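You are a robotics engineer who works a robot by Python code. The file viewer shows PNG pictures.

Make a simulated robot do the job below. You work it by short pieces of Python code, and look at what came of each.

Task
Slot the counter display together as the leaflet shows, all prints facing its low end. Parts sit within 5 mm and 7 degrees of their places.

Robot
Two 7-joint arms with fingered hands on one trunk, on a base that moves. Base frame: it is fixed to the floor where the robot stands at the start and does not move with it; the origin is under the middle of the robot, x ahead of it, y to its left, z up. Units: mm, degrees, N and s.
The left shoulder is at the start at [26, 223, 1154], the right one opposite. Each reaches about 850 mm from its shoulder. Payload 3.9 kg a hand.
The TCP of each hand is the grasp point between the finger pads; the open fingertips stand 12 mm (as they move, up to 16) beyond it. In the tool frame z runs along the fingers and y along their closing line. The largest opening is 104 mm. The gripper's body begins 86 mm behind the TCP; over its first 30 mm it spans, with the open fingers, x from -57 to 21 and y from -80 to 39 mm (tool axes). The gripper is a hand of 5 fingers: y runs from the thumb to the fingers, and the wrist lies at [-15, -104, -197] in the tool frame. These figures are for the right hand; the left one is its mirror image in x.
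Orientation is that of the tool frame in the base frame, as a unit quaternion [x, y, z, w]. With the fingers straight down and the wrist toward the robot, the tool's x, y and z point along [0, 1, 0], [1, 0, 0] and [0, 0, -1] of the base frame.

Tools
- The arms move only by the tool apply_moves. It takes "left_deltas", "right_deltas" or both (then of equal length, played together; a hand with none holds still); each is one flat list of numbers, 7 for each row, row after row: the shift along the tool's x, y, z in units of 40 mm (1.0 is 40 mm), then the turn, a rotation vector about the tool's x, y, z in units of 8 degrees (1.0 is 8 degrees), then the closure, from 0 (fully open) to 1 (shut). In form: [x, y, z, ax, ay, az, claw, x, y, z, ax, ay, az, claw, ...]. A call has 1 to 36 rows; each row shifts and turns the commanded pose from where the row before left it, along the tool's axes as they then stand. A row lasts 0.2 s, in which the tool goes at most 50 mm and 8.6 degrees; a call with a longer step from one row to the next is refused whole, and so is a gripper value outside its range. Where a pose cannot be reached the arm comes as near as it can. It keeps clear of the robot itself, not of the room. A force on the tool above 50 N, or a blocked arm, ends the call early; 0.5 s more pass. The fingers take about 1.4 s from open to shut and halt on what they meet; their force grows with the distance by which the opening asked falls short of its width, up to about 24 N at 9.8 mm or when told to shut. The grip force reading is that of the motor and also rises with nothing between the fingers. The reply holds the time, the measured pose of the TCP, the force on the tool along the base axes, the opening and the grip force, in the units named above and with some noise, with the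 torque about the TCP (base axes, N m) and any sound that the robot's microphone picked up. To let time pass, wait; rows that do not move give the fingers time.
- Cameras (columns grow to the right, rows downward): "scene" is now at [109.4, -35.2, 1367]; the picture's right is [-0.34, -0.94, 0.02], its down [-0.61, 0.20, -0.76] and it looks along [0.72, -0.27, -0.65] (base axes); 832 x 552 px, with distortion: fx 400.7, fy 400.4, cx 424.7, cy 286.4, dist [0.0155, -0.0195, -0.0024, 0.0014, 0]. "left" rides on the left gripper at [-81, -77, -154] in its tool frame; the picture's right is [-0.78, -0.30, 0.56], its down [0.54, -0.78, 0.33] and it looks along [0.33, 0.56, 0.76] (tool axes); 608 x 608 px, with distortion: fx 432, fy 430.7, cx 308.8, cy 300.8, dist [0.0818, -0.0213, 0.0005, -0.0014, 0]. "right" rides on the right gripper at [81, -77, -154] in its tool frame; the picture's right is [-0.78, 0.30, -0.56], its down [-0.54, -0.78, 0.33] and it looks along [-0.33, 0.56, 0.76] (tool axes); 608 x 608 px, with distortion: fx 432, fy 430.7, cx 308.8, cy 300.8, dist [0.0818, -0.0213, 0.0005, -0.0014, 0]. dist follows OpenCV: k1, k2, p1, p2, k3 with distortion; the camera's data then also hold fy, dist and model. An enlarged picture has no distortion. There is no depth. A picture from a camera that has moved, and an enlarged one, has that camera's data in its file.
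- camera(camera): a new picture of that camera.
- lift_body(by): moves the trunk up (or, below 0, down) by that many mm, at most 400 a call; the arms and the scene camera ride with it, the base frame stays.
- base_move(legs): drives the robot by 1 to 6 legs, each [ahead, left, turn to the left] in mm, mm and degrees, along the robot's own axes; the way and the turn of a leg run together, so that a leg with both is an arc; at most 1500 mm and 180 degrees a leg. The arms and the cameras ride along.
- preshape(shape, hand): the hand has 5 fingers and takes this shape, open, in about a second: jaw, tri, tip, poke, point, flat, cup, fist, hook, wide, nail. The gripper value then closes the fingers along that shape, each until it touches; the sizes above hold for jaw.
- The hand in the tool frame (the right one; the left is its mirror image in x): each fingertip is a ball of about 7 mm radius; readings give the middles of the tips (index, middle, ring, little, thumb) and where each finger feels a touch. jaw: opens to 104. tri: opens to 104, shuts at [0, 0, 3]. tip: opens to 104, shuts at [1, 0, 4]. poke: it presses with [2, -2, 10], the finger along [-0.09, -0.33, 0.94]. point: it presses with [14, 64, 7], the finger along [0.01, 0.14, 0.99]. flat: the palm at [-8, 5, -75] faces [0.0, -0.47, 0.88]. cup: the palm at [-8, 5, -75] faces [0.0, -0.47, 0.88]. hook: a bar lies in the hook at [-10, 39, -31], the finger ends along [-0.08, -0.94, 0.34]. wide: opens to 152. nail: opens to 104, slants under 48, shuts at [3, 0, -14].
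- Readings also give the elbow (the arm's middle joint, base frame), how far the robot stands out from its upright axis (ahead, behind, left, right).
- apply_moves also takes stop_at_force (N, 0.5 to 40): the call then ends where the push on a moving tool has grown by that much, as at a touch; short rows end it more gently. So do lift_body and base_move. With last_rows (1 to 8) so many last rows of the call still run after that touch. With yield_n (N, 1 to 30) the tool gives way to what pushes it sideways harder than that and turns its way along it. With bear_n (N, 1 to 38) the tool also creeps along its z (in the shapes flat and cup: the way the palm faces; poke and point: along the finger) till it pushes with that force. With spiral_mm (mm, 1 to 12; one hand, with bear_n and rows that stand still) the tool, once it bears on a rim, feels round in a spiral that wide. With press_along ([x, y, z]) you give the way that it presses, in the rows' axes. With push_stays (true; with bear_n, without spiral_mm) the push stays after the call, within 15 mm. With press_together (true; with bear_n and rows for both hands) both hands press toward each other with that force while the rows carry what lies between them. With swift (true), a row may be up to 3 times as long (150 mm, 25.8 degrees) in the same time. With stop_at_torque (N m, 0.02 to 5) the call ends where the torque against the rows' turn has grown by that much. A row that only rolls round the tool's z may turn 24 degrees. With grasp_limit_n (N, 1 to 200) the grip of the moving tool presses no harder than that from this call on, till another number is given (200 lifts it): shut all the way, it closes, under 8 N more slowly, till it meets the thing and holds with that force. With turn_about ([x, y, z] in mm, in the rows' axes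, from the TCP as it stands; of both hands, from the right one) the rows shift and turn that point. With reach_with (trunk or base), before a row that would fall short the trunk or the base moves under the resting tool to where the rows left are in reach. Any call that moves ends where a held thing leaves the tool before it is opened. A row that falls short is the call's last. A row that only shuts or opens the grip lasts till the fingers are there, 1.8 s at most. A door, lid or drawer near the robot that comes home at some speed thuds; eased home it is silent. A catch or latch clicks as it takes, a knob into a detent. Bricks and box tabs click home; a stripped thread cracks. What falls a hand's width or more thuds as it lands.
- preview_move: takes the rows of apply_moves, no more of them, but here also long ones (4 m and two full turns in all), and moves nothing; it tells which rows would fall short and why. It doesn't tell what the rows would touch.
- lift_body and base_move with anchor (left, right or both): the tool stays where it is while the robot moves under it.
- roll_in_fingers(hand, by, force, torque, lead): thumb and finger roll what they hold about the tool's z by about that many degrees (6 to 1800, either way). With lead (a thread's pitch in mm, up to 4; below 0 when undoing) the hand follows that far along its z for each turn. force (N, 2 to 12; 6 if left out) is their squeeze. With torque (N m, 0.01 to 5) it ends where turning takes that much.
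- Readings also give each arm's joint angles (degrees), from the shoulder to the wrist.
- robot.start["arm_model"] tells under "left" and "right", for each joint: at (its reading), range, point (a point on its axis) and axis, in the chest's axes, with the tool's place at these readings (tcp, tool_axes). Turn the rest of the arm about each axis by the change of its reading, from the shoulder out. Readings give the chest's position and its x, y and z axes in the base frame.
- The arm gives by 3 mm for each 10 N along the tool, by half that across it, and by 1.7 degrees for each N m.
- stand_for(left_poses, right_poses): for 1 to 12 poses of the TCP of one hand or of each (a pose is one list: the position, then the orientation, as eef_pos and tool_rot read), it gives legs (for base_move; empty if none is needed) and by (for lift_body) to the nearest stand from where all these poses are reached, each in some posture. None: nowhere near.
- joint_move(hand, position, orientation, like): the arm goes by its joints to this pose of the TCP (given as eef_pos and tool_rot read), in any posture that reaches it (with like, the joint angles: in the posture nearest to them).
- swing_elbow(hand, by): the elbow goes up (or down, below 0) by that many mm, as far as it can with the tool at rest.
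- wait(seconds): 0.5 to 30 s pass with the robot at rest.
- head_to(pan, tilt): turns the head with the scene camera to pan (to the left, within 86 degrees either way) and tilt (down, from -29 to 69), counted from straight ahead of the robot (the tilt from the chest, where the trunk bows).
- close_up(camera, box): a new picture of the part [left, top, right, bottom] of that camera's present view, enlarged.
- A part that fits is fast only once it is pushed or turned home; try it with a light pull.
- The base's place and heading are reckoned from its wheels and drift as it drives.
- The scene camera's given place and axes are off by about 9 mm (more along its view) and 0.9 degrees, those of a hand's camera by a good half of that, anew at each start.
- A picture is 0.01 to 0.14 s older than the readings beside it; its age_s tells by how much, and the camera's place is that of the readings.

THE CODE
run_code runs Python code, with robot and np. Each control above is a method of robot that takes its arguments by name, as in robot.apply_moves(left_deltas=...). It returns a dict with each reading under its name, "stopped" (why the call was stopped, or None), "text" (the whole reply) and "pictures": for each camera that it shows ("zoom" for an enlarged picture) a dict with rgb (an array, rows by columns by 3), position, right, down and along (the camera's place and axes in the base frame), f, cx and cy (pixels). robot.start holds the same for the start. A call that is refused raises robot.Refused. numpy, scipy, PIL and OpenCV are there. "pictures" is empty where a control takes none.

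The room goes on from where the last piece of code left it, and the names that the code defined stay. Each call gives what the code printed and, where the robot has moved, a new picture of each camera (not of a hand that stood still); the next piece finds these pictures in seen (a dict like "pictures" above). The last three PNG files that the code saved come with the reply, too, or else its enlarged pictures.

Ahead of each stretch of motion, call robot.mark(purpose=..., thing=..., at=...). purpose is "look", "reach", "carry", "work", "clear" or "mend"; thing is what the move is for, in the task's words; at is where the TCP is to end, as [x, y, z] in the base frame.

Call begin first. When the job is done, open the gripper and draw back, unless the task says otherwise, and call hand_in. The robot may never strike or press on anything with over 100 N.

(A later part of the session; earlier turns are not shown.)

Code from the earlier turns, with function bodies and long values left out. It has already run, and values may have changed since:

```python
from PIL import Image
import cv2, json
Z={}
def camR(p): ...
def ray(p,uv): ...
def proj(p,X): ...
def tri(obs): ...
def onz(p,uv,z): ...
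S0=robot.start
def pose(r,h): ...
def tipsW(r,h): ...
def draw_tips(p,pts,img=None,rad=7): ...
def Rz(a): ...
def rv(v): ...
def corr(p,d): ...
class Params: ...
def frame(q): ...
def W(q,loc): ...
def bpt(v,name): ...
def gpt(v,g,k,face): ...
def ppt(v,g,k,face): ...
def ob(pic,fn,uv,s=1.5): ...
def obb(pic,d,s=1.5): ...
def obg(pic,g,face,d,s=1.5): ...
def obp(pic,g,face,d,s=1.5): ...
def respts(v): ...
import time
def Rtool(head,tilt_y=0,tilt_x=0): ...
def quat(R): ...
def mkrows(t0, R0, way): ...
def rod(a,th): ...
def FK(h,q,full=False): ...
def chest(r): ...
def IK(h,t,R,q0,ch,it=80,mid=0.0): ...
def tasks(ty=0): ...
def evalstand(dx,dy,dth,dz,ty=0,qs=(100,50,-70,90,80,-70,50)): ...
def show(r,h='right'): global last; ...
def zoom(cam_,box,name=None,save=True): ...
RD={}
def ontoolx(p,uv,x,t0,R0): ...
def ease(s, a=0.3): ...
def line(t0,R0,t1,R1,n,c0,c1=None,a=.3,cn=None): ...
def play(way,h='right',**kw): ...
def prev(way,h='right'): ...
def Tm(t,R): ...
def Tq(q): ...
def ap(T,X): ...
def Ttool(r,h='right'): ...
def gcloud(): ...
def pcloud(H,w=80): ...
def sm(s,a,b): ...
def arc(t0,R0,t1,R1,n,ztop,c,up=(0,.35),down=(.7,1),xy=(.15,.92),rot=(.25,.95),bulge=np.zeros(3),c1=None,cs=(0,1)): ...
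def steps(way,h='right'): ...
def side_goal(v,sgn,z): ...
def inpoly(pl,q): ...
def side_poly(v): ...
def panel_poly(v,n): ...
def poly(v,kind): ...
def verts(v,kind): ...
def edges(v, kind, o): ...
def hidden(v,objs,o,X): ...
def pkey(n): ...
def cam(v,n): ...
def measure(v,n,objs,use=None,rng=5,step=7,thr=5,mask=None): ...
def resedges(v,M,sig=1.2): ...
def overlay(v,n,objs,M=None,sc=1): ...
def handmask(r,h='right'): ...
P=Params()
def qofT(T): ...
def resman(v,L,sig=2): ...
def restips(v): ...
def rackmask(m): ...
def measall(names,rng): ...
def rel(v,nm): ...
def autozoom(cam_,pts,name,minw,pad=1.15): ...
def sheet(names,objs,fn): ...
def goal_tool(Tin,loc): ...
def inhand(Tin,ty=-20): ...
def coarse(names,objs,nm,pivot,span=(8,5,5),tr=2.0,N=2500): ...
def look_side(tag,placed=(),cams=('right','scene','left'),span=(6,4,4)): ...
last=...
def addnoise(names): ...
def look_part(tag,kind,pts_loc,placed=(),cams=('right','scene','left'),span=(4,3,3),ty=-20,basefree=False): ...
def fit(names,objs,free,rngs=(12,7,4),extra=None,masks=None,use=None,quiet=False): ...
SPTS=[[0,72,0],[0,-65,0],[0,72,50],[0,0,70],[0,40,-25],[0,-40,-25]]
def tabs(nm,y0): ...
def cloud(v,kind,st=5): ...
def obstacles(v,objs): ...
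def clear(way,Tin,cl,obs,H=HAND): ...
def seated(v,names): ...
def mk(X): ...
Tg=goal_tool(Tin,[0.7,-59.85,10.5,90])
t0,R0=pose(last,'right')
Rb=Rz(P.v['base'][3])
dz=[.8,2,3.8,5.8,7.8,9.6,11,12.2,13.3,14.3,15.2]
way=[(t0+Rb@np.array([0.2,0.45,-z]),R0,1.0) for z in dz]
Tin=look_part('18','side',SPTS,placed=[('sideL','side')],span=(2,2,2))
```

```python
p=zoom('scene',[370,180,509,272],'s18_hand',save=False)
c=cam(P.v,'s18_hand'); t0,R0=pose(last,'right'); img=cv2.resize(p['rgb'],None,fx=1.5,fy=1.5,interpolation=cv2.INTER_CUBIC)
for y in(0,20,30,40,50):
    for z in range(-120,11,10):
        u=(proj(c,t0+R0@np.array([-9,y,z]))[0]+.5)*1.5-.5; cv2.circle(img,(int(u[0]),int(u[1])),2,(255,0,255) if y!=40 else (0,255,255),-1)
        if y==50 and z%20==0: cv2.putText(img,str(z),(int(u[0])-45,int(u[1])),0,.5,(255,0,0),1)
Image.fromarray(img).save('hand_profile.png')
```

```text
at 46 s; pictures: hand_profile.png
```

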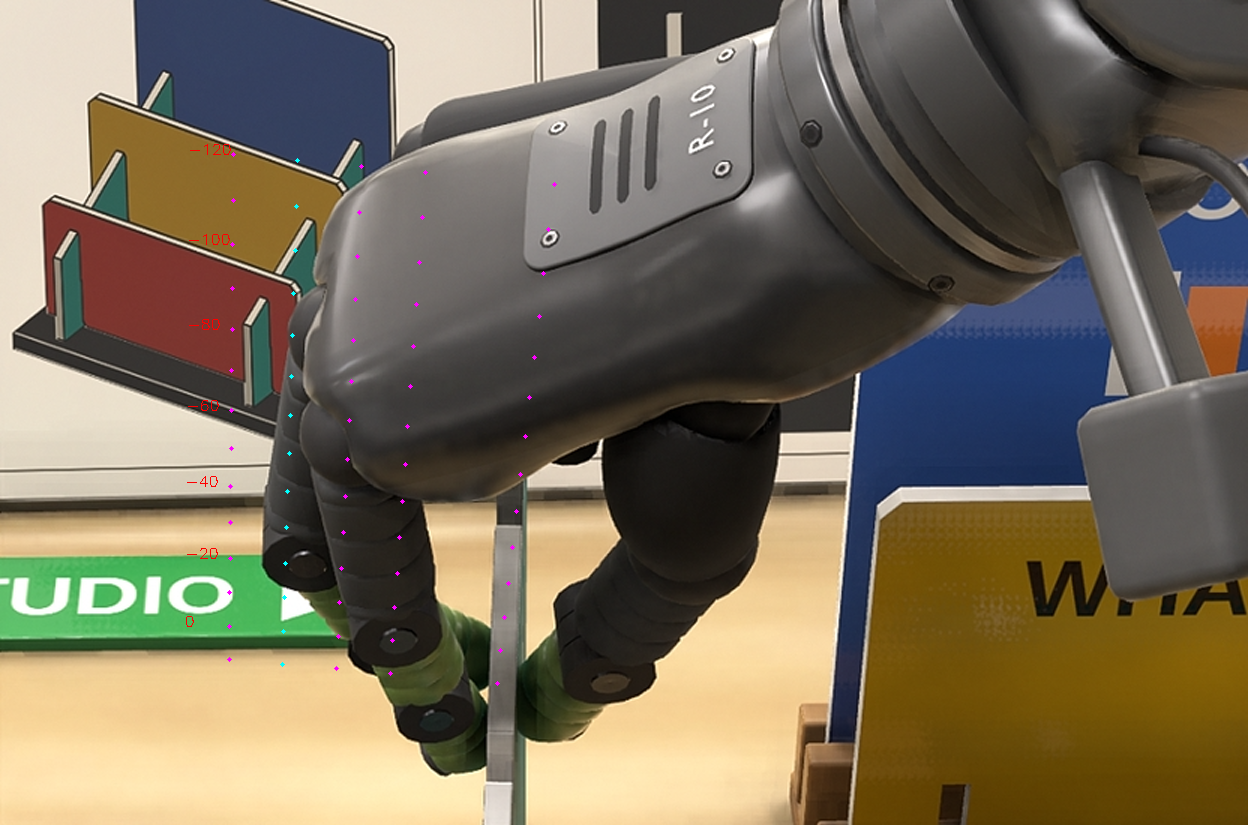

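```python
P.add('sideR',P.v['held18'],[3,3,1,2,4,1])
HAND=np.array([[9,6,4],[9,13,-7],[9,22,-33],[9,28,-77],[-9,6,4],[-9,20,-6],[-9,36,-28],[-9,31,-80],[0,-8,3],[0,-19,-10],[0,-33,-42],[0,-25,-90],[-25,0,-42],[-40,0,-45],[-25,20,-40],[-45,25,-77],[81,-77,-154],[-15,-104,-197],[-15,-60,-110]],float)
HANDO=HAND.copy(); HANDO[:8,1]+=np.array([11,9,6,0]*2); HANDO[8:11,1]-=[10,8,5]
v=P.v
gb=W(v['blue'],[1.0,0,v['h_blue'][0]-9]); Rb_=Rtool(-18.4,0,-4); print(gb)
t0,R0=pose(last,'right')
ta=t0+[0,0,45]
way=arc(ta,R0,gb,Rb_,20,1105,.8,up=(0,.4),down=(.68,1),xy=(.12,.8),rot=(.0,.75),bulge=Rz(-18)@np.array([-10,0,0]))
obs=obstacles(v,[('sideL','side'),('sideR','side'),('red','red'),('yel','yel'),('blue','blue')])
print(clear(way,None,None,obs,HANDO))
a=np.array(mkrows(ta,R0,way)).reshape(-1,7); print(np.linalg.norm(a[:,:3],axis=1).max()*40,np.linalg.norm(a[:,3:6],axis=1).max()*8)
tl,Rl=pose(last,'left'); tl1=np.array([500,115,1154.]); Rl1=Rtool(-48)
wl=line(tl,Rl,tl1,Rl1,20,0.0)
print(robot.preview_move(right_deltas=mkrows(t0,R0,[(ta,R0,.8)]+way),left_deltas=mkrows(tl,Rl,[(tl,Rl,0)]+wl))['text'])
# where the display would lie in the left camera
pl=Z['l18']; Tl=Ttool(last,'left'); Tc=np.linalg.inv(Tl)@Tm(pl['position'],camR(pl)); Tn=Tm(tl1,Rl1)@Tc
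c=dict(S0['pictures']['left']); c['position']=Tn[:3,3]; c['right'],c['down'],c['along']=Tn[:3,:3].T
print(proj(c,ap(Tq(v['base']),[[72,85,0],[-72,85,0],[-72,-85,0],[72,-85,0],[45,80,280],[45,-80,280]])))
```

```text
[ 638.33 -388.13 1048.83]
[(0, 35), (0, 41), (0, 51), (0, 62), (0, 74), (0, 80), (0, 72), (0, 62), (0, 53), (0, 49), (0, 46), (0, 44), (0, 44), (0, 45), (0, 40), (0, 30), (0, 20), (0, 16), (0, 16), (0, 16)]
18.50269074567716 7.218135005450326
every row is in reach
left fingertips at the last pose, as now bent (base frame): [[533.0, 70.0, 1153.0], [546.0, 80.0, 1152.0], [560.0, 91.0, 1156.0], [569.0, 103.0, 1175.0], [459.0, 161.0, 1153.0]]
right fingertips at the last pose, as now bent (base frame): [[647.0, -382.0, 1044.0], [641.0, -399.0, 1045.0], [621.0, -409.0, 1114.0], [616.0, -420.0, 1119.0], [630.0, -385.0, 1045.0]]
[[ 343.81  214.68]
 [ 430.75  258.49]
 [ 528.21  123.58]
 [ 421.18  101.87]
 [ 187.76   39.53]
 [ 307.73 -158.44]]
at 46 s; pictures: scene
```

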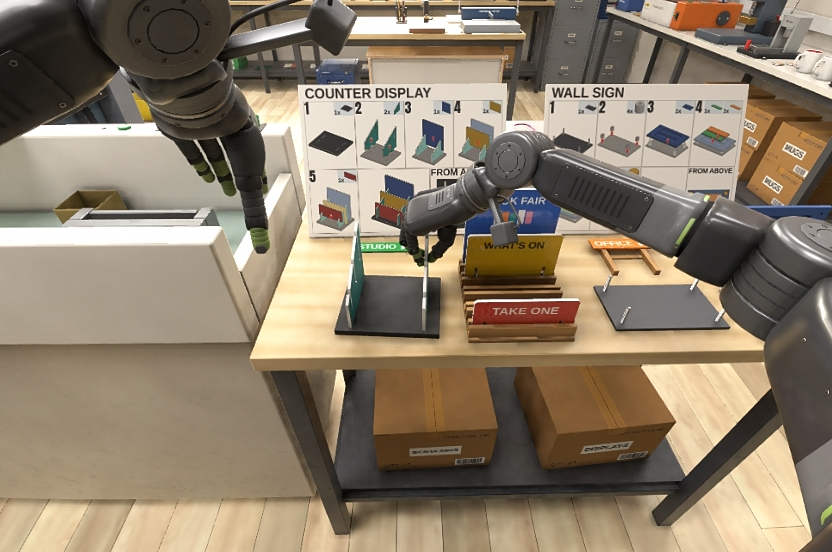

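```python
robot.mark(purpose='clear',thing='second green side',at=[float(x) for x in ta])
r=play([(t0,R0,.8)]+line(t0,R0,ta,R0,3,.8))
t0,R0=pose(last,'right'); tl,Rl=pose(last,'left')
way=arc(t0,R0,gb,Rb_,20,1105,.8,up=(0,.4),down=(.68,1),xy=(.12,.78),rot=(.0,.75),bulge=Rz(-18)@np.array([-10,0,0]),c1=.75,cs=(0,.3))
wl=line(tl,Rl,tl1,Rtool(-50),12,0.0); wl+= [wl[-1]]*8
robot.mark(purpose='reach',thing='blue panel (BOOK FAIR)',at=[float(x) for x in gb])
r=robot.apply_moves(right_deltas=mkrows(t0,R0,way),left_deltas=mkrows(tl,Rl,wl)); show(r); print(r['left_eef_pos'],r['left_wrist_force'])
zoom('right',[60,200,400,540],'r19_grip');
```

```text
stopped: None | t 48.5
 pos [ 617.4 -221.5 1020.7] rot [0.193, 0.97, 0.009, 0.15] F [0.2, 0.6, 0.5] T [-0.01, -0.03, 0.0] open 20.5 grip 0.0
 tips [[8.4, 17.9, 4.1], [-8.7, 17.9, 3.8], [-25.2, -6.9, -56.0], [-35.9, -7.9, -61.9], [0.1, -17.8, 3.1]] q [91.5, 46.6, -78.1, 77.4, 101.6, -58.5, -46.0] chest [-12.5, -1.0, 1157.6]
  ["right joints allow a turn about the tool's z of: [230.0, -80.0]"]
stopped: None | t 53.7
 pos [ 639.9 -388.1 1047.9] rot [0.811, 0.584, 0.023, 0.031] F [-0.5, 0.5, 0.2] T [0.04, 0.02, -0.01] open 24.9 grip 0.1
 tips [[8.3, 18.9, 4.4], [-9.1, 20.1, 4.2], [-25.2, -6.9, -56.0], [-35.9, -7.9, -61.9], [0.2, -19.3, 2.7]] q [101.5, 52.2, -88.8, 76.5, 64.4, -68.8, 46.2] chest [-12.3, -0.6, 1159.4]
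  ["left joints allow a turn about the tool's z of: [90.0, -160.0]", "right joints allow a turn about the tool's z of: [90.0, -80.0]"]
[498.4, 117.9, 1156.0] [0.4, 0.2, -1.0]
at 54 s; pictures: scene, right, left, r19_grip.png
```

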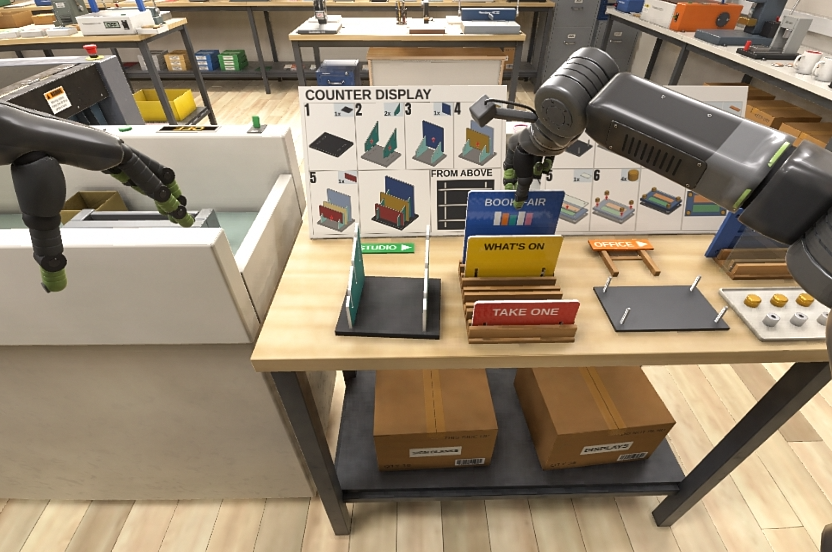

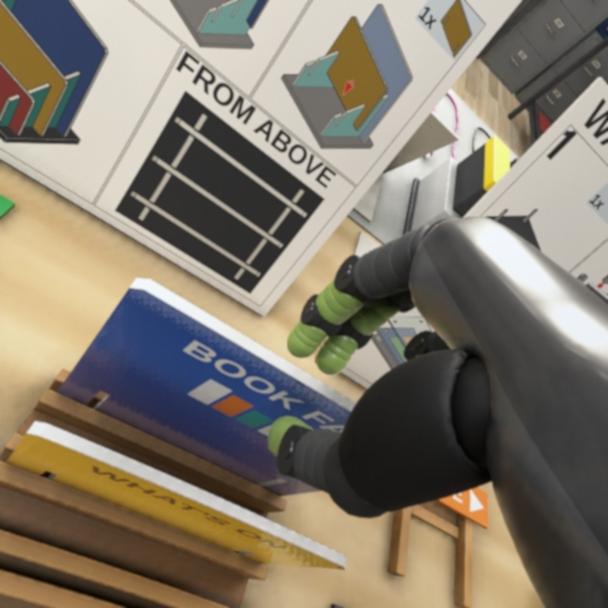

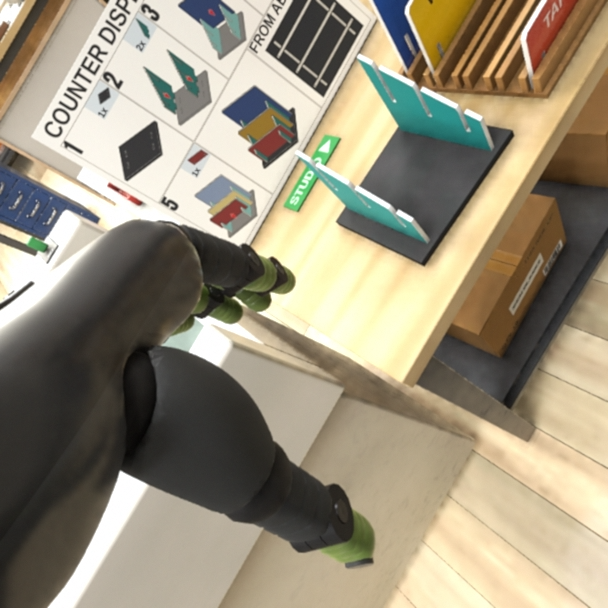

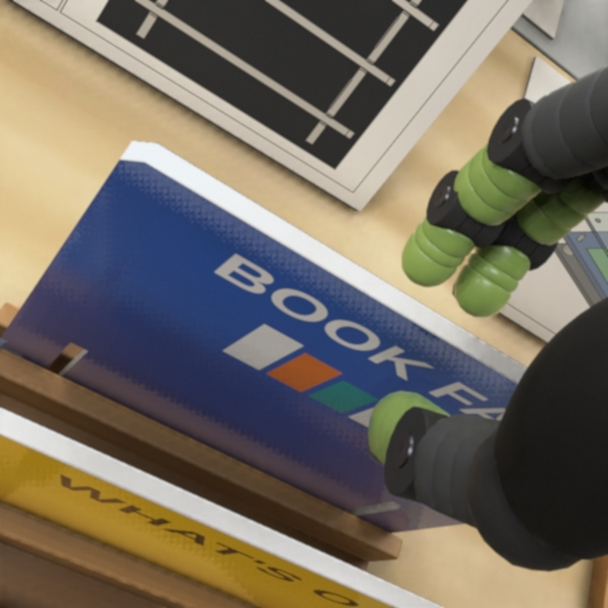

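```python
def true_tool(n,h='right'):
    c0=corr(Z[n],P.v['c_'+h]); c1=cam(P.v,n)
    return Tm(c1['position'],camR(c1))@np.linalg.inv(Tm(c0['position'],camR(c0)))@Ttool(RD[n],h)
zoom('scene',[445,180,595,300],'s19',save=False)
zoom('right',[0,260,348,608],'r19b',save=False)
objs=[('yel','yel'),('blue','blue'),('red','red')]
for n in('yel','red'): P.add(n,P.v[n],[.7,.7,.7,.3,.5,.1])
P.add('blue',P.v['blue'],[2,2,1,.5,.6,.1])
M=fit(['s19','r19_grip','r19b'],objs,['blue','yel','h_blue'],rngs=(10,6,4),masks=rackmask(handmask(last)))
Tt=true_tool('r19_grip'); Ti=np.linalg.inv(Tt)@Tq(P.v['blue'])
print(P.v['blue'],P.v['h_blue'],'top centre in tool',ap(Ti,[0,0,P.v['h_blue'][0]]),inhand(Ti,0),P.v[pkey('r19b')])
sheet(['r19_grip','s19'],objs,'ov19')
```

```text
{'s19:yel': (111, 0.26), 's19:blue': (97, 0.28), 'r19_grip:yel': (37, 0.26), 'r19_grip:blue': (46, 0.17), 'r19b:yel': (71, 0.19), 'r19b:blue': (46, 0.21)}
[ 637.67 -388.19  891.67  -18.6    -0.31   -0.18] [166.36  61.51] top centre in tool [[ -0.24  -2.36 -10.08]] [ -14.24   -0.84 -155.86   -0.02    4.09   -0.21] [ 0.06 -0.44 -0.05 -0.08  0.06  0.05]
at 54 s; pictures: ov19.png
```

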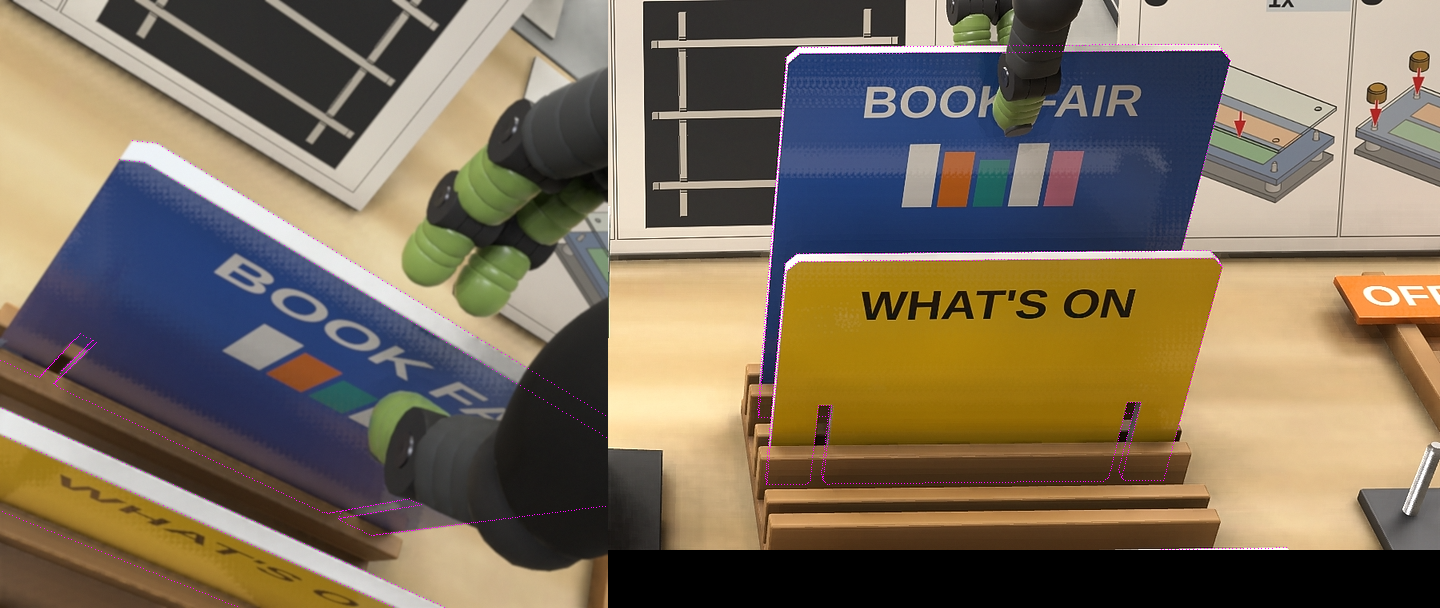

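```python
P.add('h_blue',[166.4,54.5],[4,2])
t0,R0=pose(last,'right'); tg=t0+R0@np.array([0,-1.8,0])
r=play([(tg,R0,.85)]+[(tg,R0,1.0)]*6,grasp_limit_n=9)
zoom('right',[60,200,400,540],'r20_grip');
```

```text
stopped: None | t 55.9
 pos [ 636.9 -387.6 1047.5] rot [0.811, 0.584, 0.023, 0.031] F [0.8, 0.3, -0.9] T [0.02, 0.0, 0.03] open 0.1 grip 9.7
 tips [[8.9, 8.4, 4.3], [-8.7, 8.2, 3.8], [-25.6, -7.0, -62.1], [-36.1, -8.1, -68.4], [0.1, -6.4, 2.9]] q [101.5, 52.6, -88.7, 77.1, 64.2, -68.9, 46.5] chest [-12.2, -0.7, 1159.4]
  ['left_mean force: [-0.24, -0.07, 0.14]', 'right_mean force: [0.2, 0.03, 0.18]', 'right_touch: [[9.2, 3.0, 4.4], [-8.6, 2.8, 4.3], -, -, [0.3, -1.9, 2.5]]', "right joints allow a turn about the tool's z of: [90.0, -80.0]"]
at 56 s; pictures: scene, right, r20_grip.png
```

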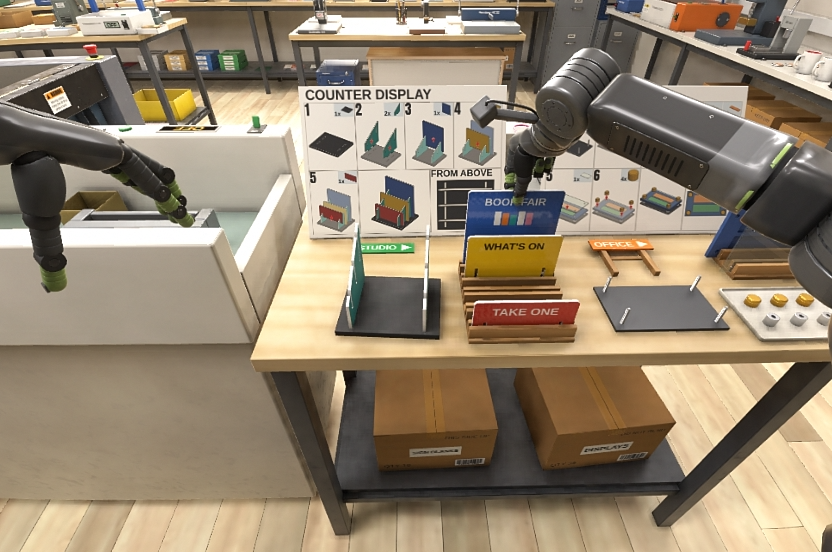

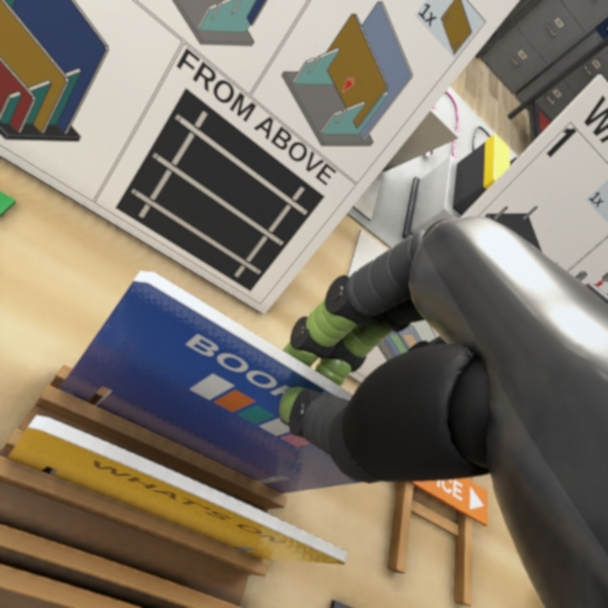

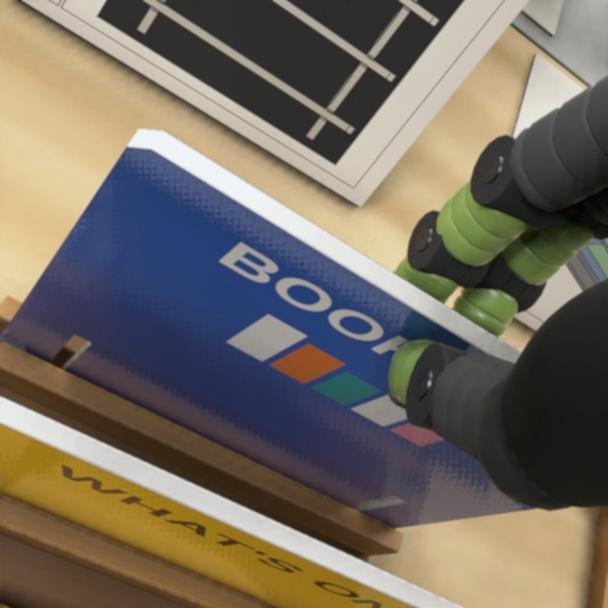

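```python
v=P.v
Tin=np.linalg.inv(Ttool(last))@Tq(v['blue']); print(inhand(Tin,0))
Tg=goal_tool(Tin,[45.5,0,131,0])
t0,R0=pose(last,'right')
way=arc(t0,R0,Tg[:3,3],Tg[:3,:3],17,Tg[2,3]+10,1.0,up=(0,.52),down=(.72,1),xy=(.24,1),rot=(.4,.95))
obs=obstacles(v,[('sideL','side'),('sideR','side'),('red','red'),('yel','yel')])
cl=clear(way,Tin,cloud(v,'blue'),obs); print(steps(way),cl); prev(way)
assert min(c[0] for c in cl)>=18
robot.mark(purpose='carry',thing='blue panel (BOOK FAIR)',at=[float(x) for x in Tg[:3,3]-[0,0,131]])
r=play(way)
```

```text
[ -11.11   -0.49 -155.43   -0.12    4.11   -0.25]
(np.float64(24.503375633836335), np.float64(0.47320999672496794)) [(40, 60), (40, 72), (40, 90), (40, 112), (40, 134), (38, 156), (40, 174), (34, 185), (27, 188), (25, 184), (24, 179), (24, 176), (24, 176), (24, 175), (22, 175), (21, 175), (21, 174)]
every row is in reach
right fingertips at the last pose, as now bent (base frame): [[674.0, -173.0, 1175.0], [667.0, -190.0, 1175.0], [643.0, -198.0, 1241.0], [637.0, -207.0, 1246.0], [656.0, -176.0, 1175.0]]
stopped: None | t 60.5
 pos [ 662.7 -179.1 1177.1] rot [0.828, 0.559, 0.023, 0.026] F [0.3, 0.5, -0.8] T [-0.03, -0.02, 0.01] open 0.2 grip 8.8
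 tips [[8.4, 7.4, 4.0], [-8.7, 8.2, 3.8], [-25.5, -3.8, -66.2], [-36.9, -6.2, -70.5], [0.1, -6.4, 2.9]] q [114.2, 21.3, -87.3, 59.8, 66.8, -87.2, 57.9] chest [-12.6, 0.9, 1156.2]
  ['right_touch: [[9.9, 3.8, 3.6], [-8.6, 3.2, 4.2], -, -, [0.8, -2.0, 2.9]]', "right joints allow a turn about the tool's z of: [50.0, -80.0]"]
at 60 s; pictures: scene, right
```

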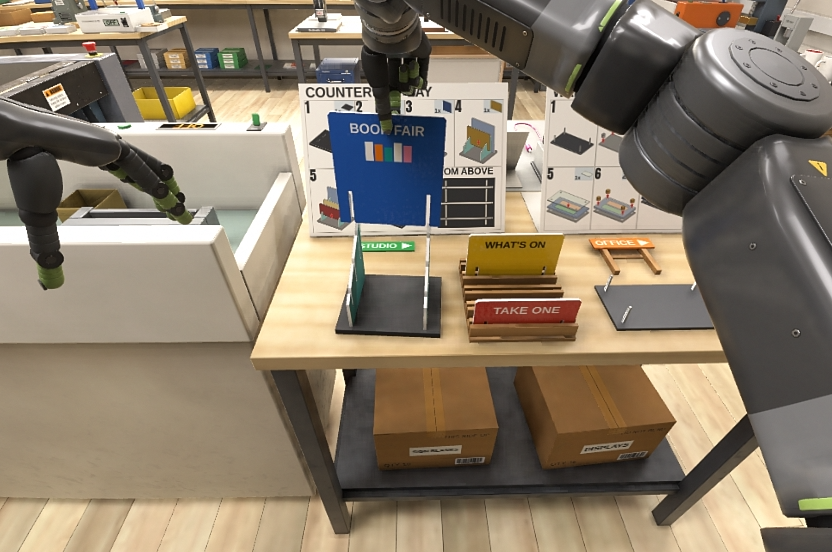

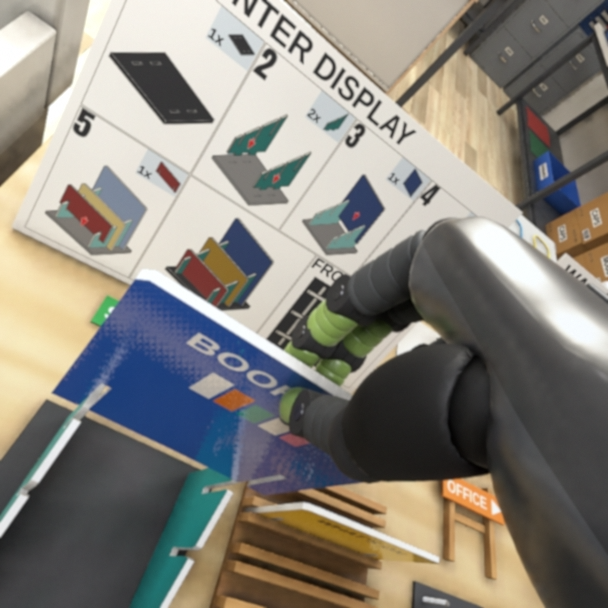

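```python
PLACED=[('sideL','side'),('sideR','side')]
SLOT={'blue':45.04,'yel':0.,'red':-45.04}; LIP={'blue':107.,'yel':83.,'red':59.}
def seated2(v): return np.concatenate([[rel(v,n)[2]/.08,rel(v,n)[5]/.08,rel(v,n)[0]/.6] for n in('sideL','sideR')])
def slot_err(nm,kind):
    v=P.v; Tp=Tq(v[nm]); out=[]
    for s,sg in(('sideL',1),('sideR',-1)):
        Ts=Tq(v[s]); Ti=np.linalg.inv(Ts)@Tp
        a=ap(Ti,[0,sg*v['pd'][2],0])[0]
        out.append([-a[1]-SLOT[kind],a[0],a[2]])
    print('panel slot mouths vs side slots [along, left, height] L,R:',np.array(out).round(2).tolist()); return np.array(out)
def look_panel(tag,kind,span=(4,4,3),shape=False,cams=('right','scene','left'),basefree=False,docoarse=True):
    nm='held'+tag; P.add(nm,qofT(Ttool(last)@Tin),[10,10,10,5,5,5])
    objs=[('base','base'),(nm,kind)]+PLACED; H=P.v['h_'+kind][0]
    pp=ap(Tq(P.v[nm]),[[0,85,0],[0,-85,0],[0,85,H],[0,-85,H]]); x=SLOT[kind]
    mid=np.vstack([ap(Tq(P.v['base']),[[x+a,y,z] for a in(-15,15) for y in(75,-75) for z in(LIP[kind]-35,LIP[kind]+15)]),ap(Tq(P.v[nm]),[[0,80,0],[0,-80,0],[0,80,30],[0,-80,30]])])
    bp=ap(Tq(P.v['base']),np.vstack([verts(P.v,'base')[:8],[[0,60,80],[0,-60,80]]]))
    names=[];wide=[];pn=[]
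    for c_ in cams:
        n=c_[0]+tag; mw=139 if c_=='scene' else 130
        autozoom(c_,mid,n,mw,1.05); names.append(n); autozoom(c_,bp,n+'w',mw,1.05); wide.append(n+'w'); autozoom(c_,pp,n+'p',mw,1.05); pn.append(n+'p')
        P.v.pop(pkey(n),None)
    P.add('base',P.v['base'],[3,3,.01,2])
    for s,_ in PLACED: P.add(s,P.v[s],[2,2,2,1.5,3,1])
    bf=['base'] if basefree else []
    fit(wide,objs,bf,rngs=(12,6),use=['base'],quiet=True)
    fit(wide+names,objs,bf+[p[0] for p in PLACED],rngs=(8,4),use=['base']+[p[0] for p in PLACED],quiet=True,extra=seated2)
    if docoarse: coarse(pn,objs,nm,pose(last,'right')[0],span)
    fit(names+wide+pn,objs,[nm]+bf+[p[0] for p in PLACED]+(['h_'+kind,'pd'] if shape else []),rngs=(6,3.5),extra=seated2,quiet=True)
    T=np.linalg.inv(Ttool(last))@Tq(P.v[nm])
    print('base',P.v['base'],'held rel',rel(P.v,nm),'sd',P.sd[nm],'\nin hand',inhand(T,0),'cam offs',[P.v[pkey(n)] for n in names],P.v['h_'+kind],P.v['pd'])
    for p in PLACED: print(p[0],rel(P.v,p[0]))
    slot_err(nm,kind)
    sheet(names,objs,'ov'+tag); return T
t=time.time();Tin=look_panel('21','blue',shape=True);print(time.time()-t)
```

```text
base [ 620.56 -160.41  890.99  -22.12] held rel [ 46.65   2.17 127.32  -0.19   0.44   1.13] sd [0.14 0.13 0.12 0.06 0.08 0.05] 
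in hand [ -10.34    2.18 -158.47   -0.39    4.39    0.59] cam offs [array([-0.09,  0.02,  0.52, -0.06, -0.2 , -0.12]), array([ 0.21, -0.35,  0.1 ,  0.  , -0.  , -0.12]), array([ 0.57,  0.4 , -1.04,  0.13, -0.11, -0.23])] [169.79  55.42] [79.97  4.12 59.97  5.68  2.01]
sideL [ 0.58 59.78 -0.04 90.01  0.01  0.04]
sideR [ -0.21 -59.31   0.06  90.16  -0.21   0.03]
panel slot mouths vs side slots [along, left, height] L,R: [[1.16, 2.31, 128.58], [1.54, 1.86, 126.09]]
31.57686185836792
at 60 s; pictures: none, as the robot has not moved
```

View /workdir/runs/start0/ov21.png

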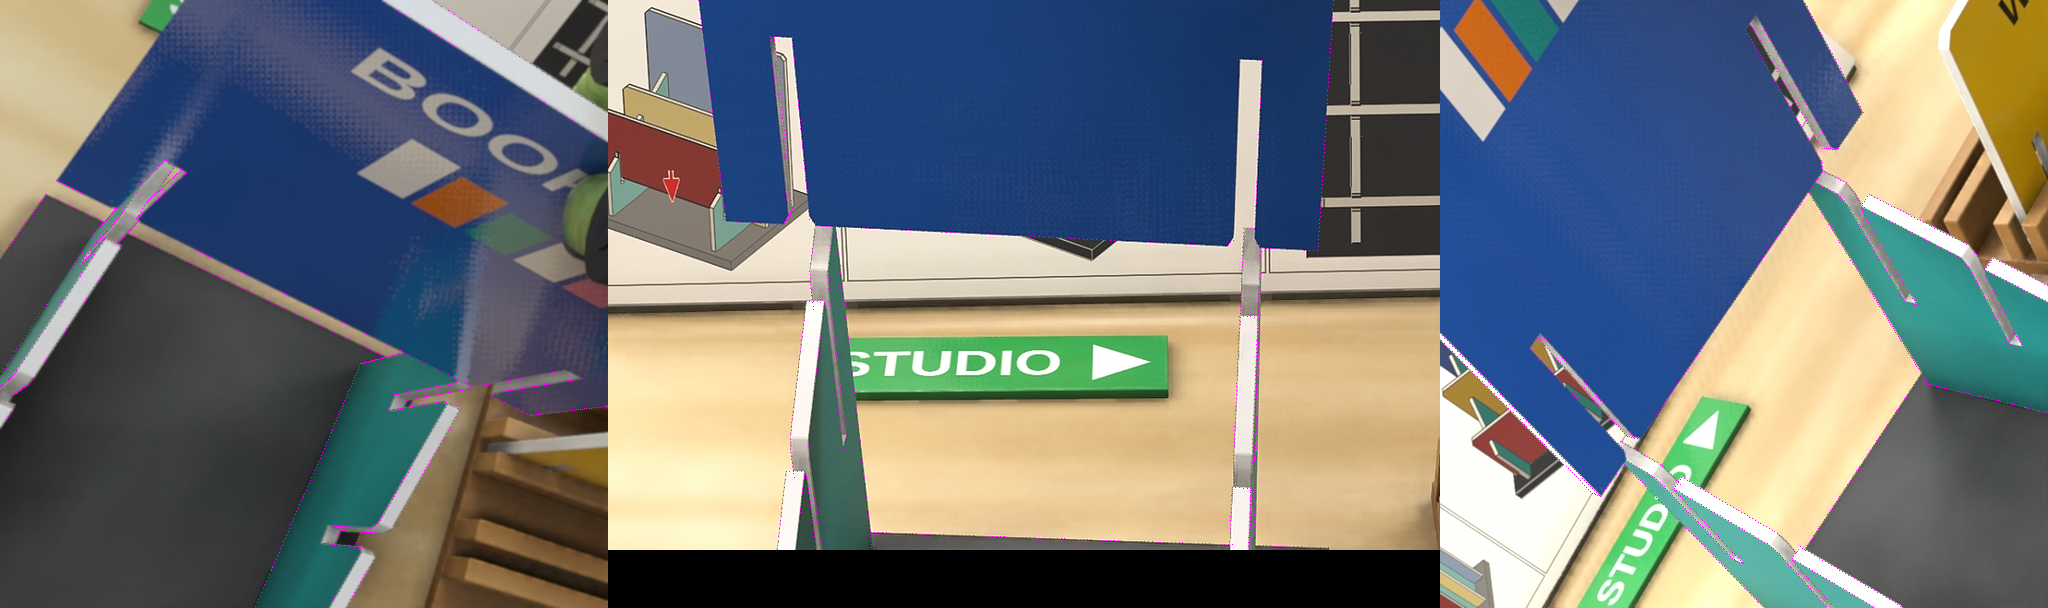

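```python
def panel_goal(kind,z,dx=0,dy=0):
    v=P.v; Bi=np.linalg.inv(Tq(v['base']))
    a=ap(Bi@Tq(v['sideL']),[0,-SLOT[kind],LIP[kind]*.6])[0]; b_=ap(Bi@Tq(v['sideR']),[0,-SLOT[kind],LIP[kind]*.6])[0]
    m=(a+b_)/2; return [m[0]+dx,m[1]+dy,z,-np.degrees(np.arctan2(a[0]-b_[0],a[1]-b_[1]))]
q=panel_goal('blue',114); print(q)
Tg=goal_tool(Tin,q); t0,R0=pose(last,'right')
way=line(t0,R0,Tg[:3,3],Tg[:3,:3],4,1.0); print(Tg[:3,3],steps(way))
r=play(way)
Tin=look_panel('22','blue',span=(2,2,2))
```

```text
[np.float64(45.26503576757746), np.float64(0.1938970824510733), 114, np.float64(-0.3824456768098161)]
[ 660.73 -177.03 1163.81] (np.float64(4.775259587457677), np.float64(0.4325691826232093))
stopped: None | t 61.6
 pos [ 660.7 -178.5 1166.1] rot [0.829, 0.557, 0.014, 0.036] F [0.5, 0.4, -1.1] T [0.0, 0.0, 0.03] open 0.2 grip 9.4
 tips [[8.4, 7.4, 4.0], [-8.7, 8.2, 3.8], [-25.5, -3.8, -66.2], [-36.9, -6.2, -70.5], [0.1, -6.4, 2.9]] q [113.4, 21.4, -88.1, 61.8, 65.5, -87.7, 59.5] chest [-12.6, 0.9, 1156.2]
  ['right_touch: [[9.6, 3.3, 3.5], [-9.2, 2.6, 4.1], -, -, [-0.4, -1.7, 3.2]]', "right joints allow a turn about the tool's z of: [50.0, -80.0]"]
base [ 620.56 -160.41  890.99  -22.12] held rel [ 44.26  -0.76 115.23  -0.6    0.14  -0.28] sd [0.12 0.11 0.11 0.06 0.06 0.05] 
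in hand [ -11.79    3.58 -159.4    -0.48    4.47    0.65] cam offs [array([ 0.32,  0.07,  2.12, -0.1 , -0.1 , -0.25]), array([ 0.5 , -0.17,  0.35,  0.02, -0.03, -0.14]), array([ 0.29,  1.04, -0.77,  0.21, -0.07, -0.23])] [169.79  55.42] [79.97  4.12 59.97  5.68  2.01]
sideL [ 0.53 59.79 -0.04 89.99  0.08  0.01]
sideR [ -0.28 -59.46   0.04  90.02  -0.08   0.1 ]
panel slot mouths vs side slots [along, left, height] L,R: [[-0.7, -0.74, 114.99], [-1.33, -1.13, 115.56]]
at 62 s; pictures: scene, right
```

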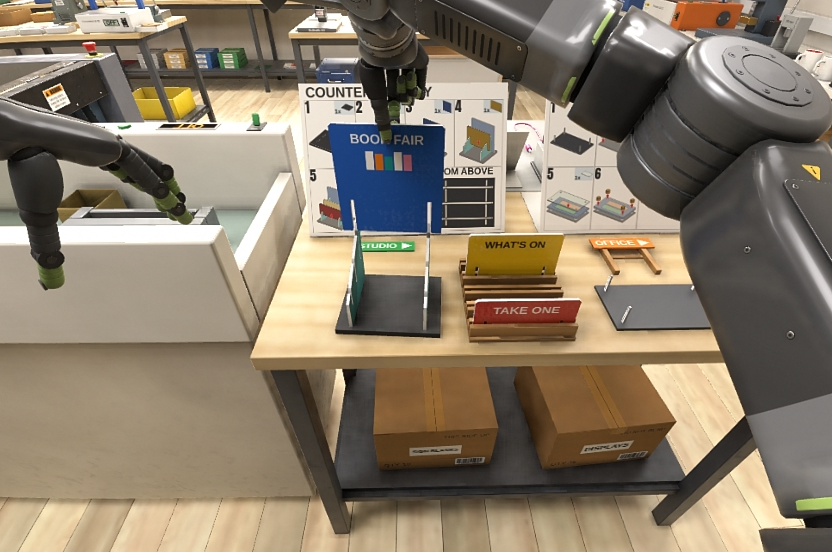

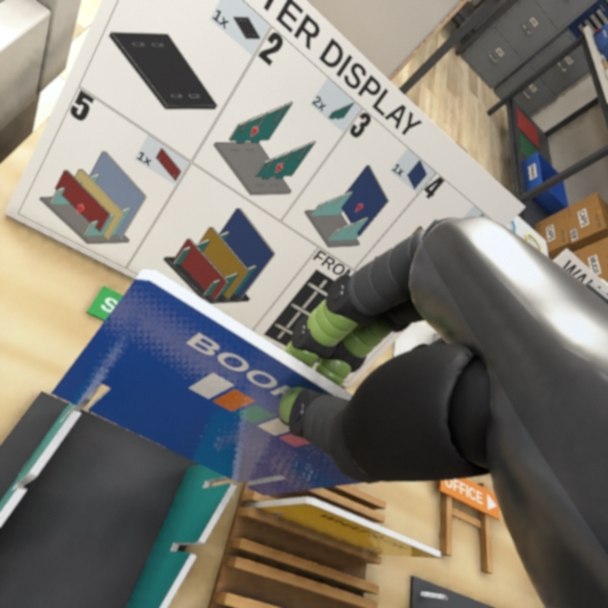

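```python
t0,R0=pose(last,'right'); Rb=Rz(P.v['base'][3])
robot.mark(purpose='carry',thing='blue panel (BOOK FAIR)',at=[float(x) for x in t0+[0,0,-115.5]])
dz=[1.5,4,8]+list(np.arange(13,109,5.))+[111.5,114,115.5,117,118.3,119.5]
way=[(t0+Rb@np.array([0.9*min(1,(i+1)/2),0.8*min(1,(i+1)/2),-z]),R0,1.0) for i,z in enumerate(dz)]
r=play(way,stop_at_force=3.5); print(pose(last,'right')[0]-t0)
```

```text
stopped: stopped in row 17 (right hand): the force on the tool changed by as much as was asked; the commanded pose now lies on the row's line, as far along as the tool got | t 65.4
 pos [ 661.1 -175.3 1100.6] rot [0.829, 0.558, 0.014, 0.036] F [1.1, 0.6, -0.2] T [-0.02, 0.0, -0.04] open 0.9 grip 8.5
 tips [[8.2, 7.5, 3.8], [-8.3, 7.8, 4.3], [-25.5, -3.8, -66.2], [-36.9, -6.2, -70.5], [-1.4, -7.9, 3.3]] q [107.6, 24.4, -90.1, 69.1, 62.1, -84.2, 65.9] chest [-12.4, -0.2, 1158.5]
  ['right_touch: [[7.8, 2.2, 2.9], [-8.7, 1.5, 3.1], -, -, [-0.8, -3.2, 3.4]]', "right joints allow a turn about the tool's z of: [60.0, -90.0]", "stopped in row 17 (right hand): the force on the tool changed by as much as was asked; the commanded pose now lies on the row's line, as far along as the tool got"]
[  0.4   3.2 -65.5]
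at 65 s; pictures: scene, right
```

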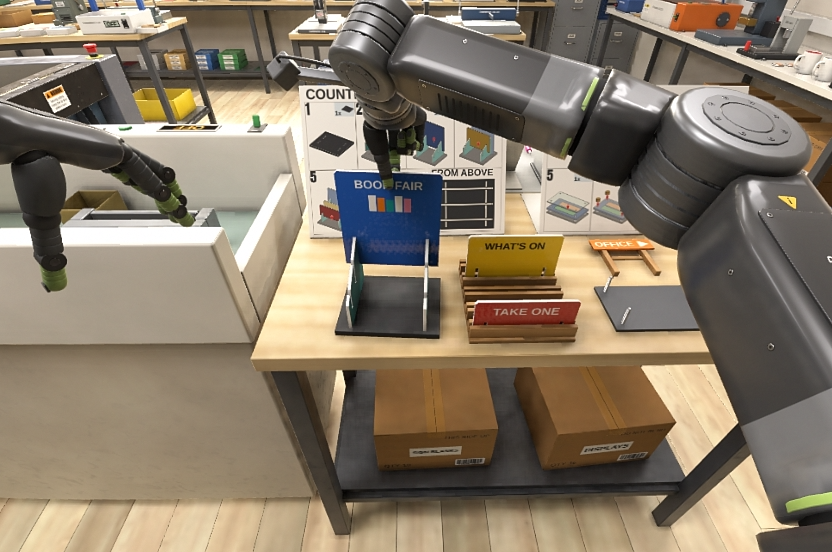

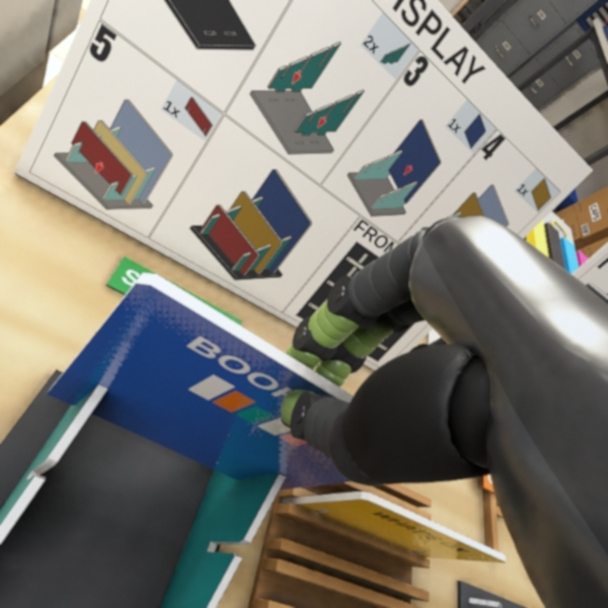

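```python
Tin=look_panel('23','blue',span=(3,3,3))
```

```text
base [ 620.56 -160.41  890.99  -22.12] held rel [43.99  0.79 50.23  0.45 -0.09  0.58] sd [0.11 0.09 0.11 0.06 0.06 0.05] 
in hand [ -11.17    2.02 -158.97    0.47    4.22    1.59] cam offs [array([ 1.54,  0.54,  2.45, -0.08, -0.17,  0.01]), array([-0.64, -0.14,  0.05,  0.  ,  0.18,  0.04]), array([ 0.22, -0.56, -0.93,  0.17, -0.06, -0.04])] [169.79  55.42] [79.97  4.12 59.97  5.68  2.01]
sideL [ 0.6  60.1  -0.01 90.39  0.07  0.04]
sideR [  0.13 -59.28   0.08  90.76  -0.32  -0.07]
panel slot mouths vs side slots [along, left, height] L,R: [[-2.15, 0.3, 50.88], [-0.65, -0.2, 49.5]]
at 65 s; pictures: none, as the robot has not moved
```

View /workdir/runs/start0/ov23.png

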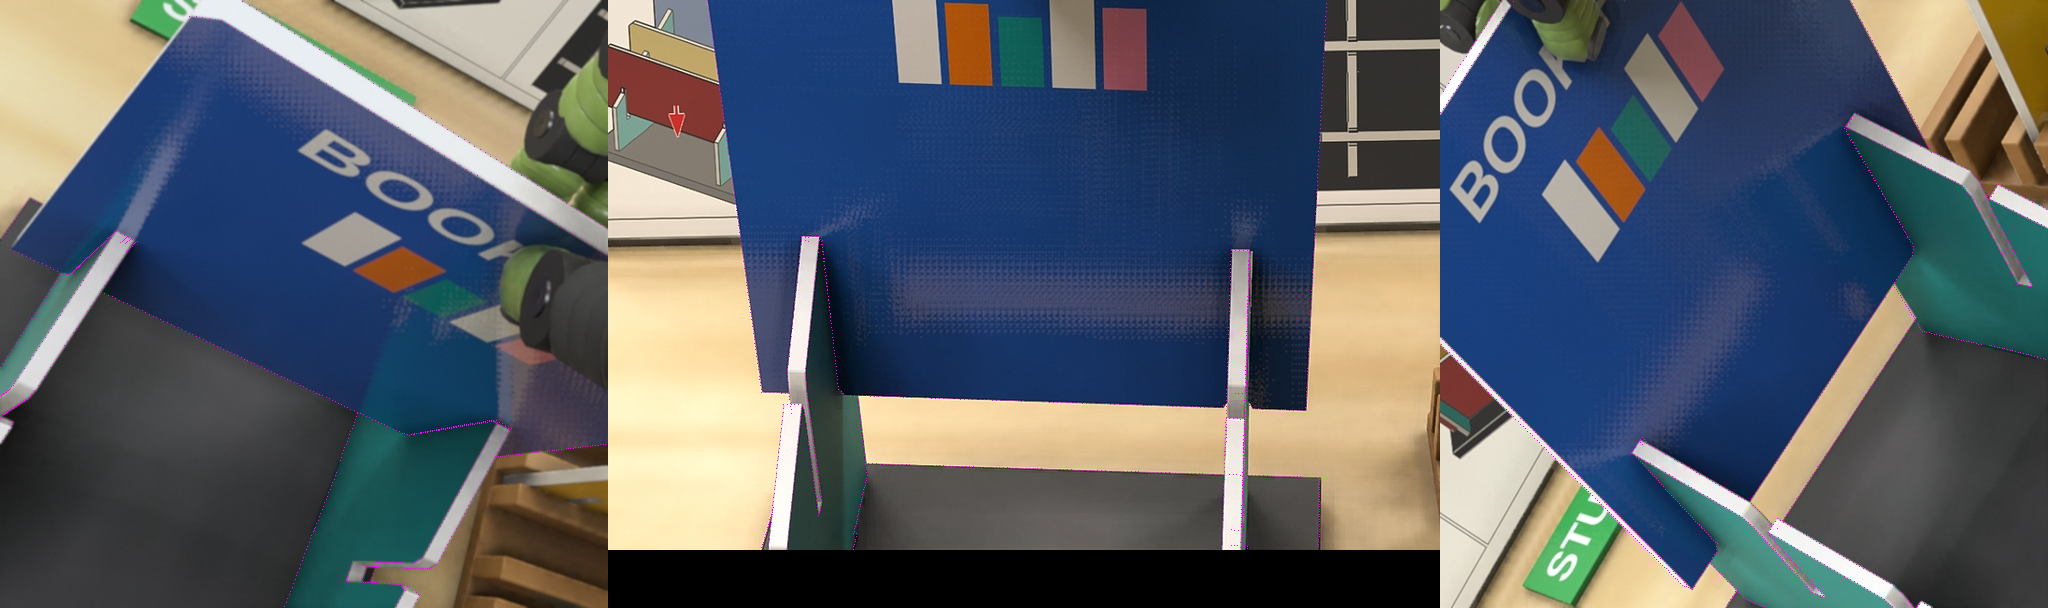

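```python
t0,R0=pose(last,'right'); Rb=Rz(P.v['base'][3])
dz=[2,5]+list(np.arange(10,46,5.))+[47.5,49.5,51,52.3,53.5,54.7]
way=[(t0+Rb@np.array([0.8*min(1,(i+1)/3),0.2,-z]),R0,1.0) for i,z in enumerate(dz)]
r=play(way,stop_at_force=4); print(pose(last,'right')[0]-t0)
Tin=look_panel('24','blue',span=(2,2,2),basefree=True)
```

```text
stopped: stopped in row 3 (right hand): the force on the tool changed by as much as was asked; the commanded pose now lies on the row's line, as far along as the tool got | t 66.5
 pos [ 659.8 -176.5 1100.6] rot [0.829, 0.558, 0.014, 0.036] F [-0.2, 0.3, 0.8] T [-0.02, 0.05, -0.03] open 1.3 grip 9.5
 tips [[7.6, 6.9, 3.4], [-8.3, 7.8, 4.3], [-25.5, -3.8, -66.2], [-36.9, -6.2, -70.5], [-1.4, -7.9, 3.3]] q [107.4, 24.4, -89.9, 69.0, 61.8, -84.2, 65.8] chest [-12.4, -0.1, 1158.5]
  ['right_touch: [[8.5, 2.4, 3.4], [-8.9, 1.3, 4.9], -, -, [0.1, -3.4, 2.7]]', "right joints allow a turn about the tool's z of: [60.0, -90.0]", "stopped in row 3 (right hand): the force on the tool changed by as much as was asked; the commanded pose now lies on the row's line, as far along as the tool got"]
[-1.3 -1.2  0. ]
base [ 621.09 -159.09  890.99  -21.72] held rel [44.23  0.56 49.79  0.58 -0.    0.89] sd [0.61 0.72 0.11 0.1  0.06 0.06] 
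in hand [ -10.23    5.13 -159.43    1.      4.3     1.94] cam offs [array([ 0.36,  0.54,  1.8 , -0.01, -0.17, -0.05]), array([-0.25, -0.05,  0.19,  0.01,  0.11, -0.03]), array([ 0.36, -0.2 , -1.03,  0.16, -0.07, -0.12])] [169.79  55.42] [79.97  4.12 59.97  5.68  2.01]
sideL [ 0.65 60.03 -0.02 90.45 -0.2   0.04]
sideR [  0.11 -59.4    0.07  90.61  -0.37  -0.05]
panel slot mouths vs side slots [along, left, height] L,R: [[-2.09, 0.33, 50.78], [-0.28, -0.16, 48.76]]
at 67 s; pictures: scene
```

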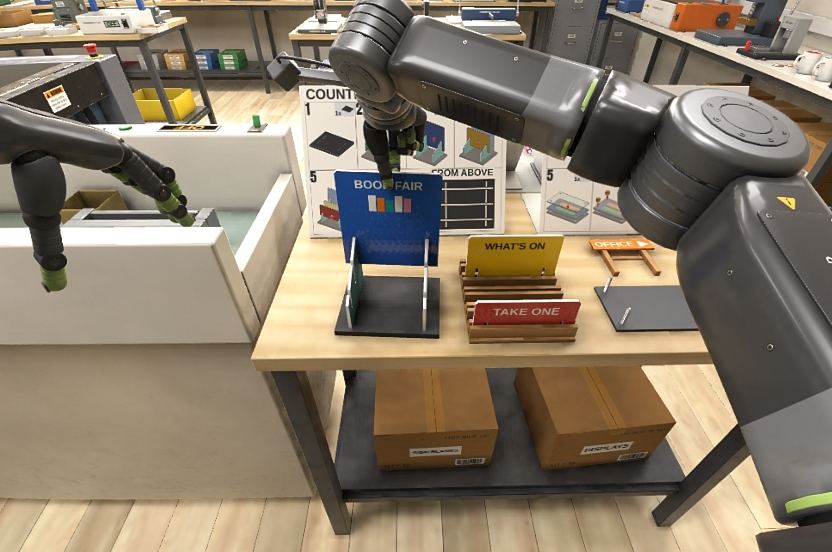

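```python
def slot_err(nm,kind):
    v=P.v; Tp=Tq(v[nm]); out=[]
    for s,sg in(('sideL',1),('sideR',-1)):
        Ti=np.linalg.inv(Tq(v[s]))@Tp
        a=ap(Ti,[0,sg*v['pd'][2],0])[0]; b_=ap(Ti,[0,sg*v['pd'][2],v['h_'+kind][1]])[0]
        out.append([-a[1]-SLOT[kind],a[0],a[2],-b_[1]-SLOT[kind],b_[0],b_[2]])
    print('L,R: mouth [along, left, height], slot end [along, left, height]:',np.array(out).round(2).tolist()); return np.array(out)
slot_err('held24','blue')
q=panel_goal('blue',51.0); print(q)
Tg=goal_tool(Tin,q); t0,R0=pose(last,'right')
robot.mark(purpose='carry',thing='blue panel (BOOK FAIR)',at=[float(x) for x in Tg[:3,3]-[0,0,51]])
way=[(t0+[0,0,1.0],R0,1.0)]+line(t0+[0,0,1.0],R0,Tg[:3,3],Tg[:3,:3],2,1.0,a=0); print(Tg[:3,3]-t0,steps(way))
r=play(way)
Tin=look_panel('25','blue',span=(2,2,2),basefree=True)
```

```text
L,R: mouth [along, left, height], slot end [along, left, height]: [[-2.09, 0.33, 50.78, -2.13, -0.34, 106.2], [-0.28, -0.16, 48.76, -0.24, -0.67, 104.18]]
[np.float64(45.41708248549604), np.float64(0.4119066875650077), 51.0, np.float64(-0.30276405715972854)]
[1.97 1.77 1.22] (np.float64(1.3286045937914537), np.float64(0.6270515299949786))
stopped: None | t 67.5
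 pos [ 664.6 -174.  1101.4] rot [0.833, 0.552, 0.008, 0.039] F [0.6, 0.0, -0.2] T [-0.01, 0.01, 0.03] open 1.3 grip 8.8
 tips [[7.6, 6.9, 3.4], [-8.3, 7.8, 4.3], [-25.5, -3.8, -66.2], [-36.9, -6.2, -70.5], [0.1, -7.8, 2.8]] q [107.5, 23.0, -90.0, 67.2, 61.7, -85.1, 65.7] chest [-12.4, -0.1, 1158.5]
  ['right_touch: [[8.2, 2.5, 2.2], [-8.8, 2.1, 4.3], -, -, [0.3, -2.5, 3.1]]', "right joints allow a turn about the tool's z of: [50.0, -90.0]"]
base [ 621.62 -158.45  890.99  -21.66] held rel [45.66  0.7  50.54 -0.55 -0.16 -0.22] sd [0.61 0.72 0.11 0.1  0.06 0.06] 
in hand [ -11.81    4.04 -159.38    0.79    4.05    1.55] cam offs [array([ 1.17,  0.4 ,  1.24, -0.09, -0.31, -0.21]), array([-0.25, -0.12, -0.12,  0.02,  0.06, -0.06]), array([-0.19,  0.2 , -1.04,  0.12, -0.05, -0.18])] [169.79  55.42] [79.97  4.12 59.97  5.68  2.01]
sideL [ 0.69 60.06 -0.03 90.41  0.06  0.05]
sideR [  0.15 -59.5    0.03  90.55  -0.14  -0.02]
L,R: mouth [along, left, height], slot end [along, left, height]: [[0.46, 0.23, 50.38, 0.26, 0.39, 105.81], [-0.09, -0.07, 50.71, -0.22, 0.28, 106.13]]
at 67 s; pictures: scene
```

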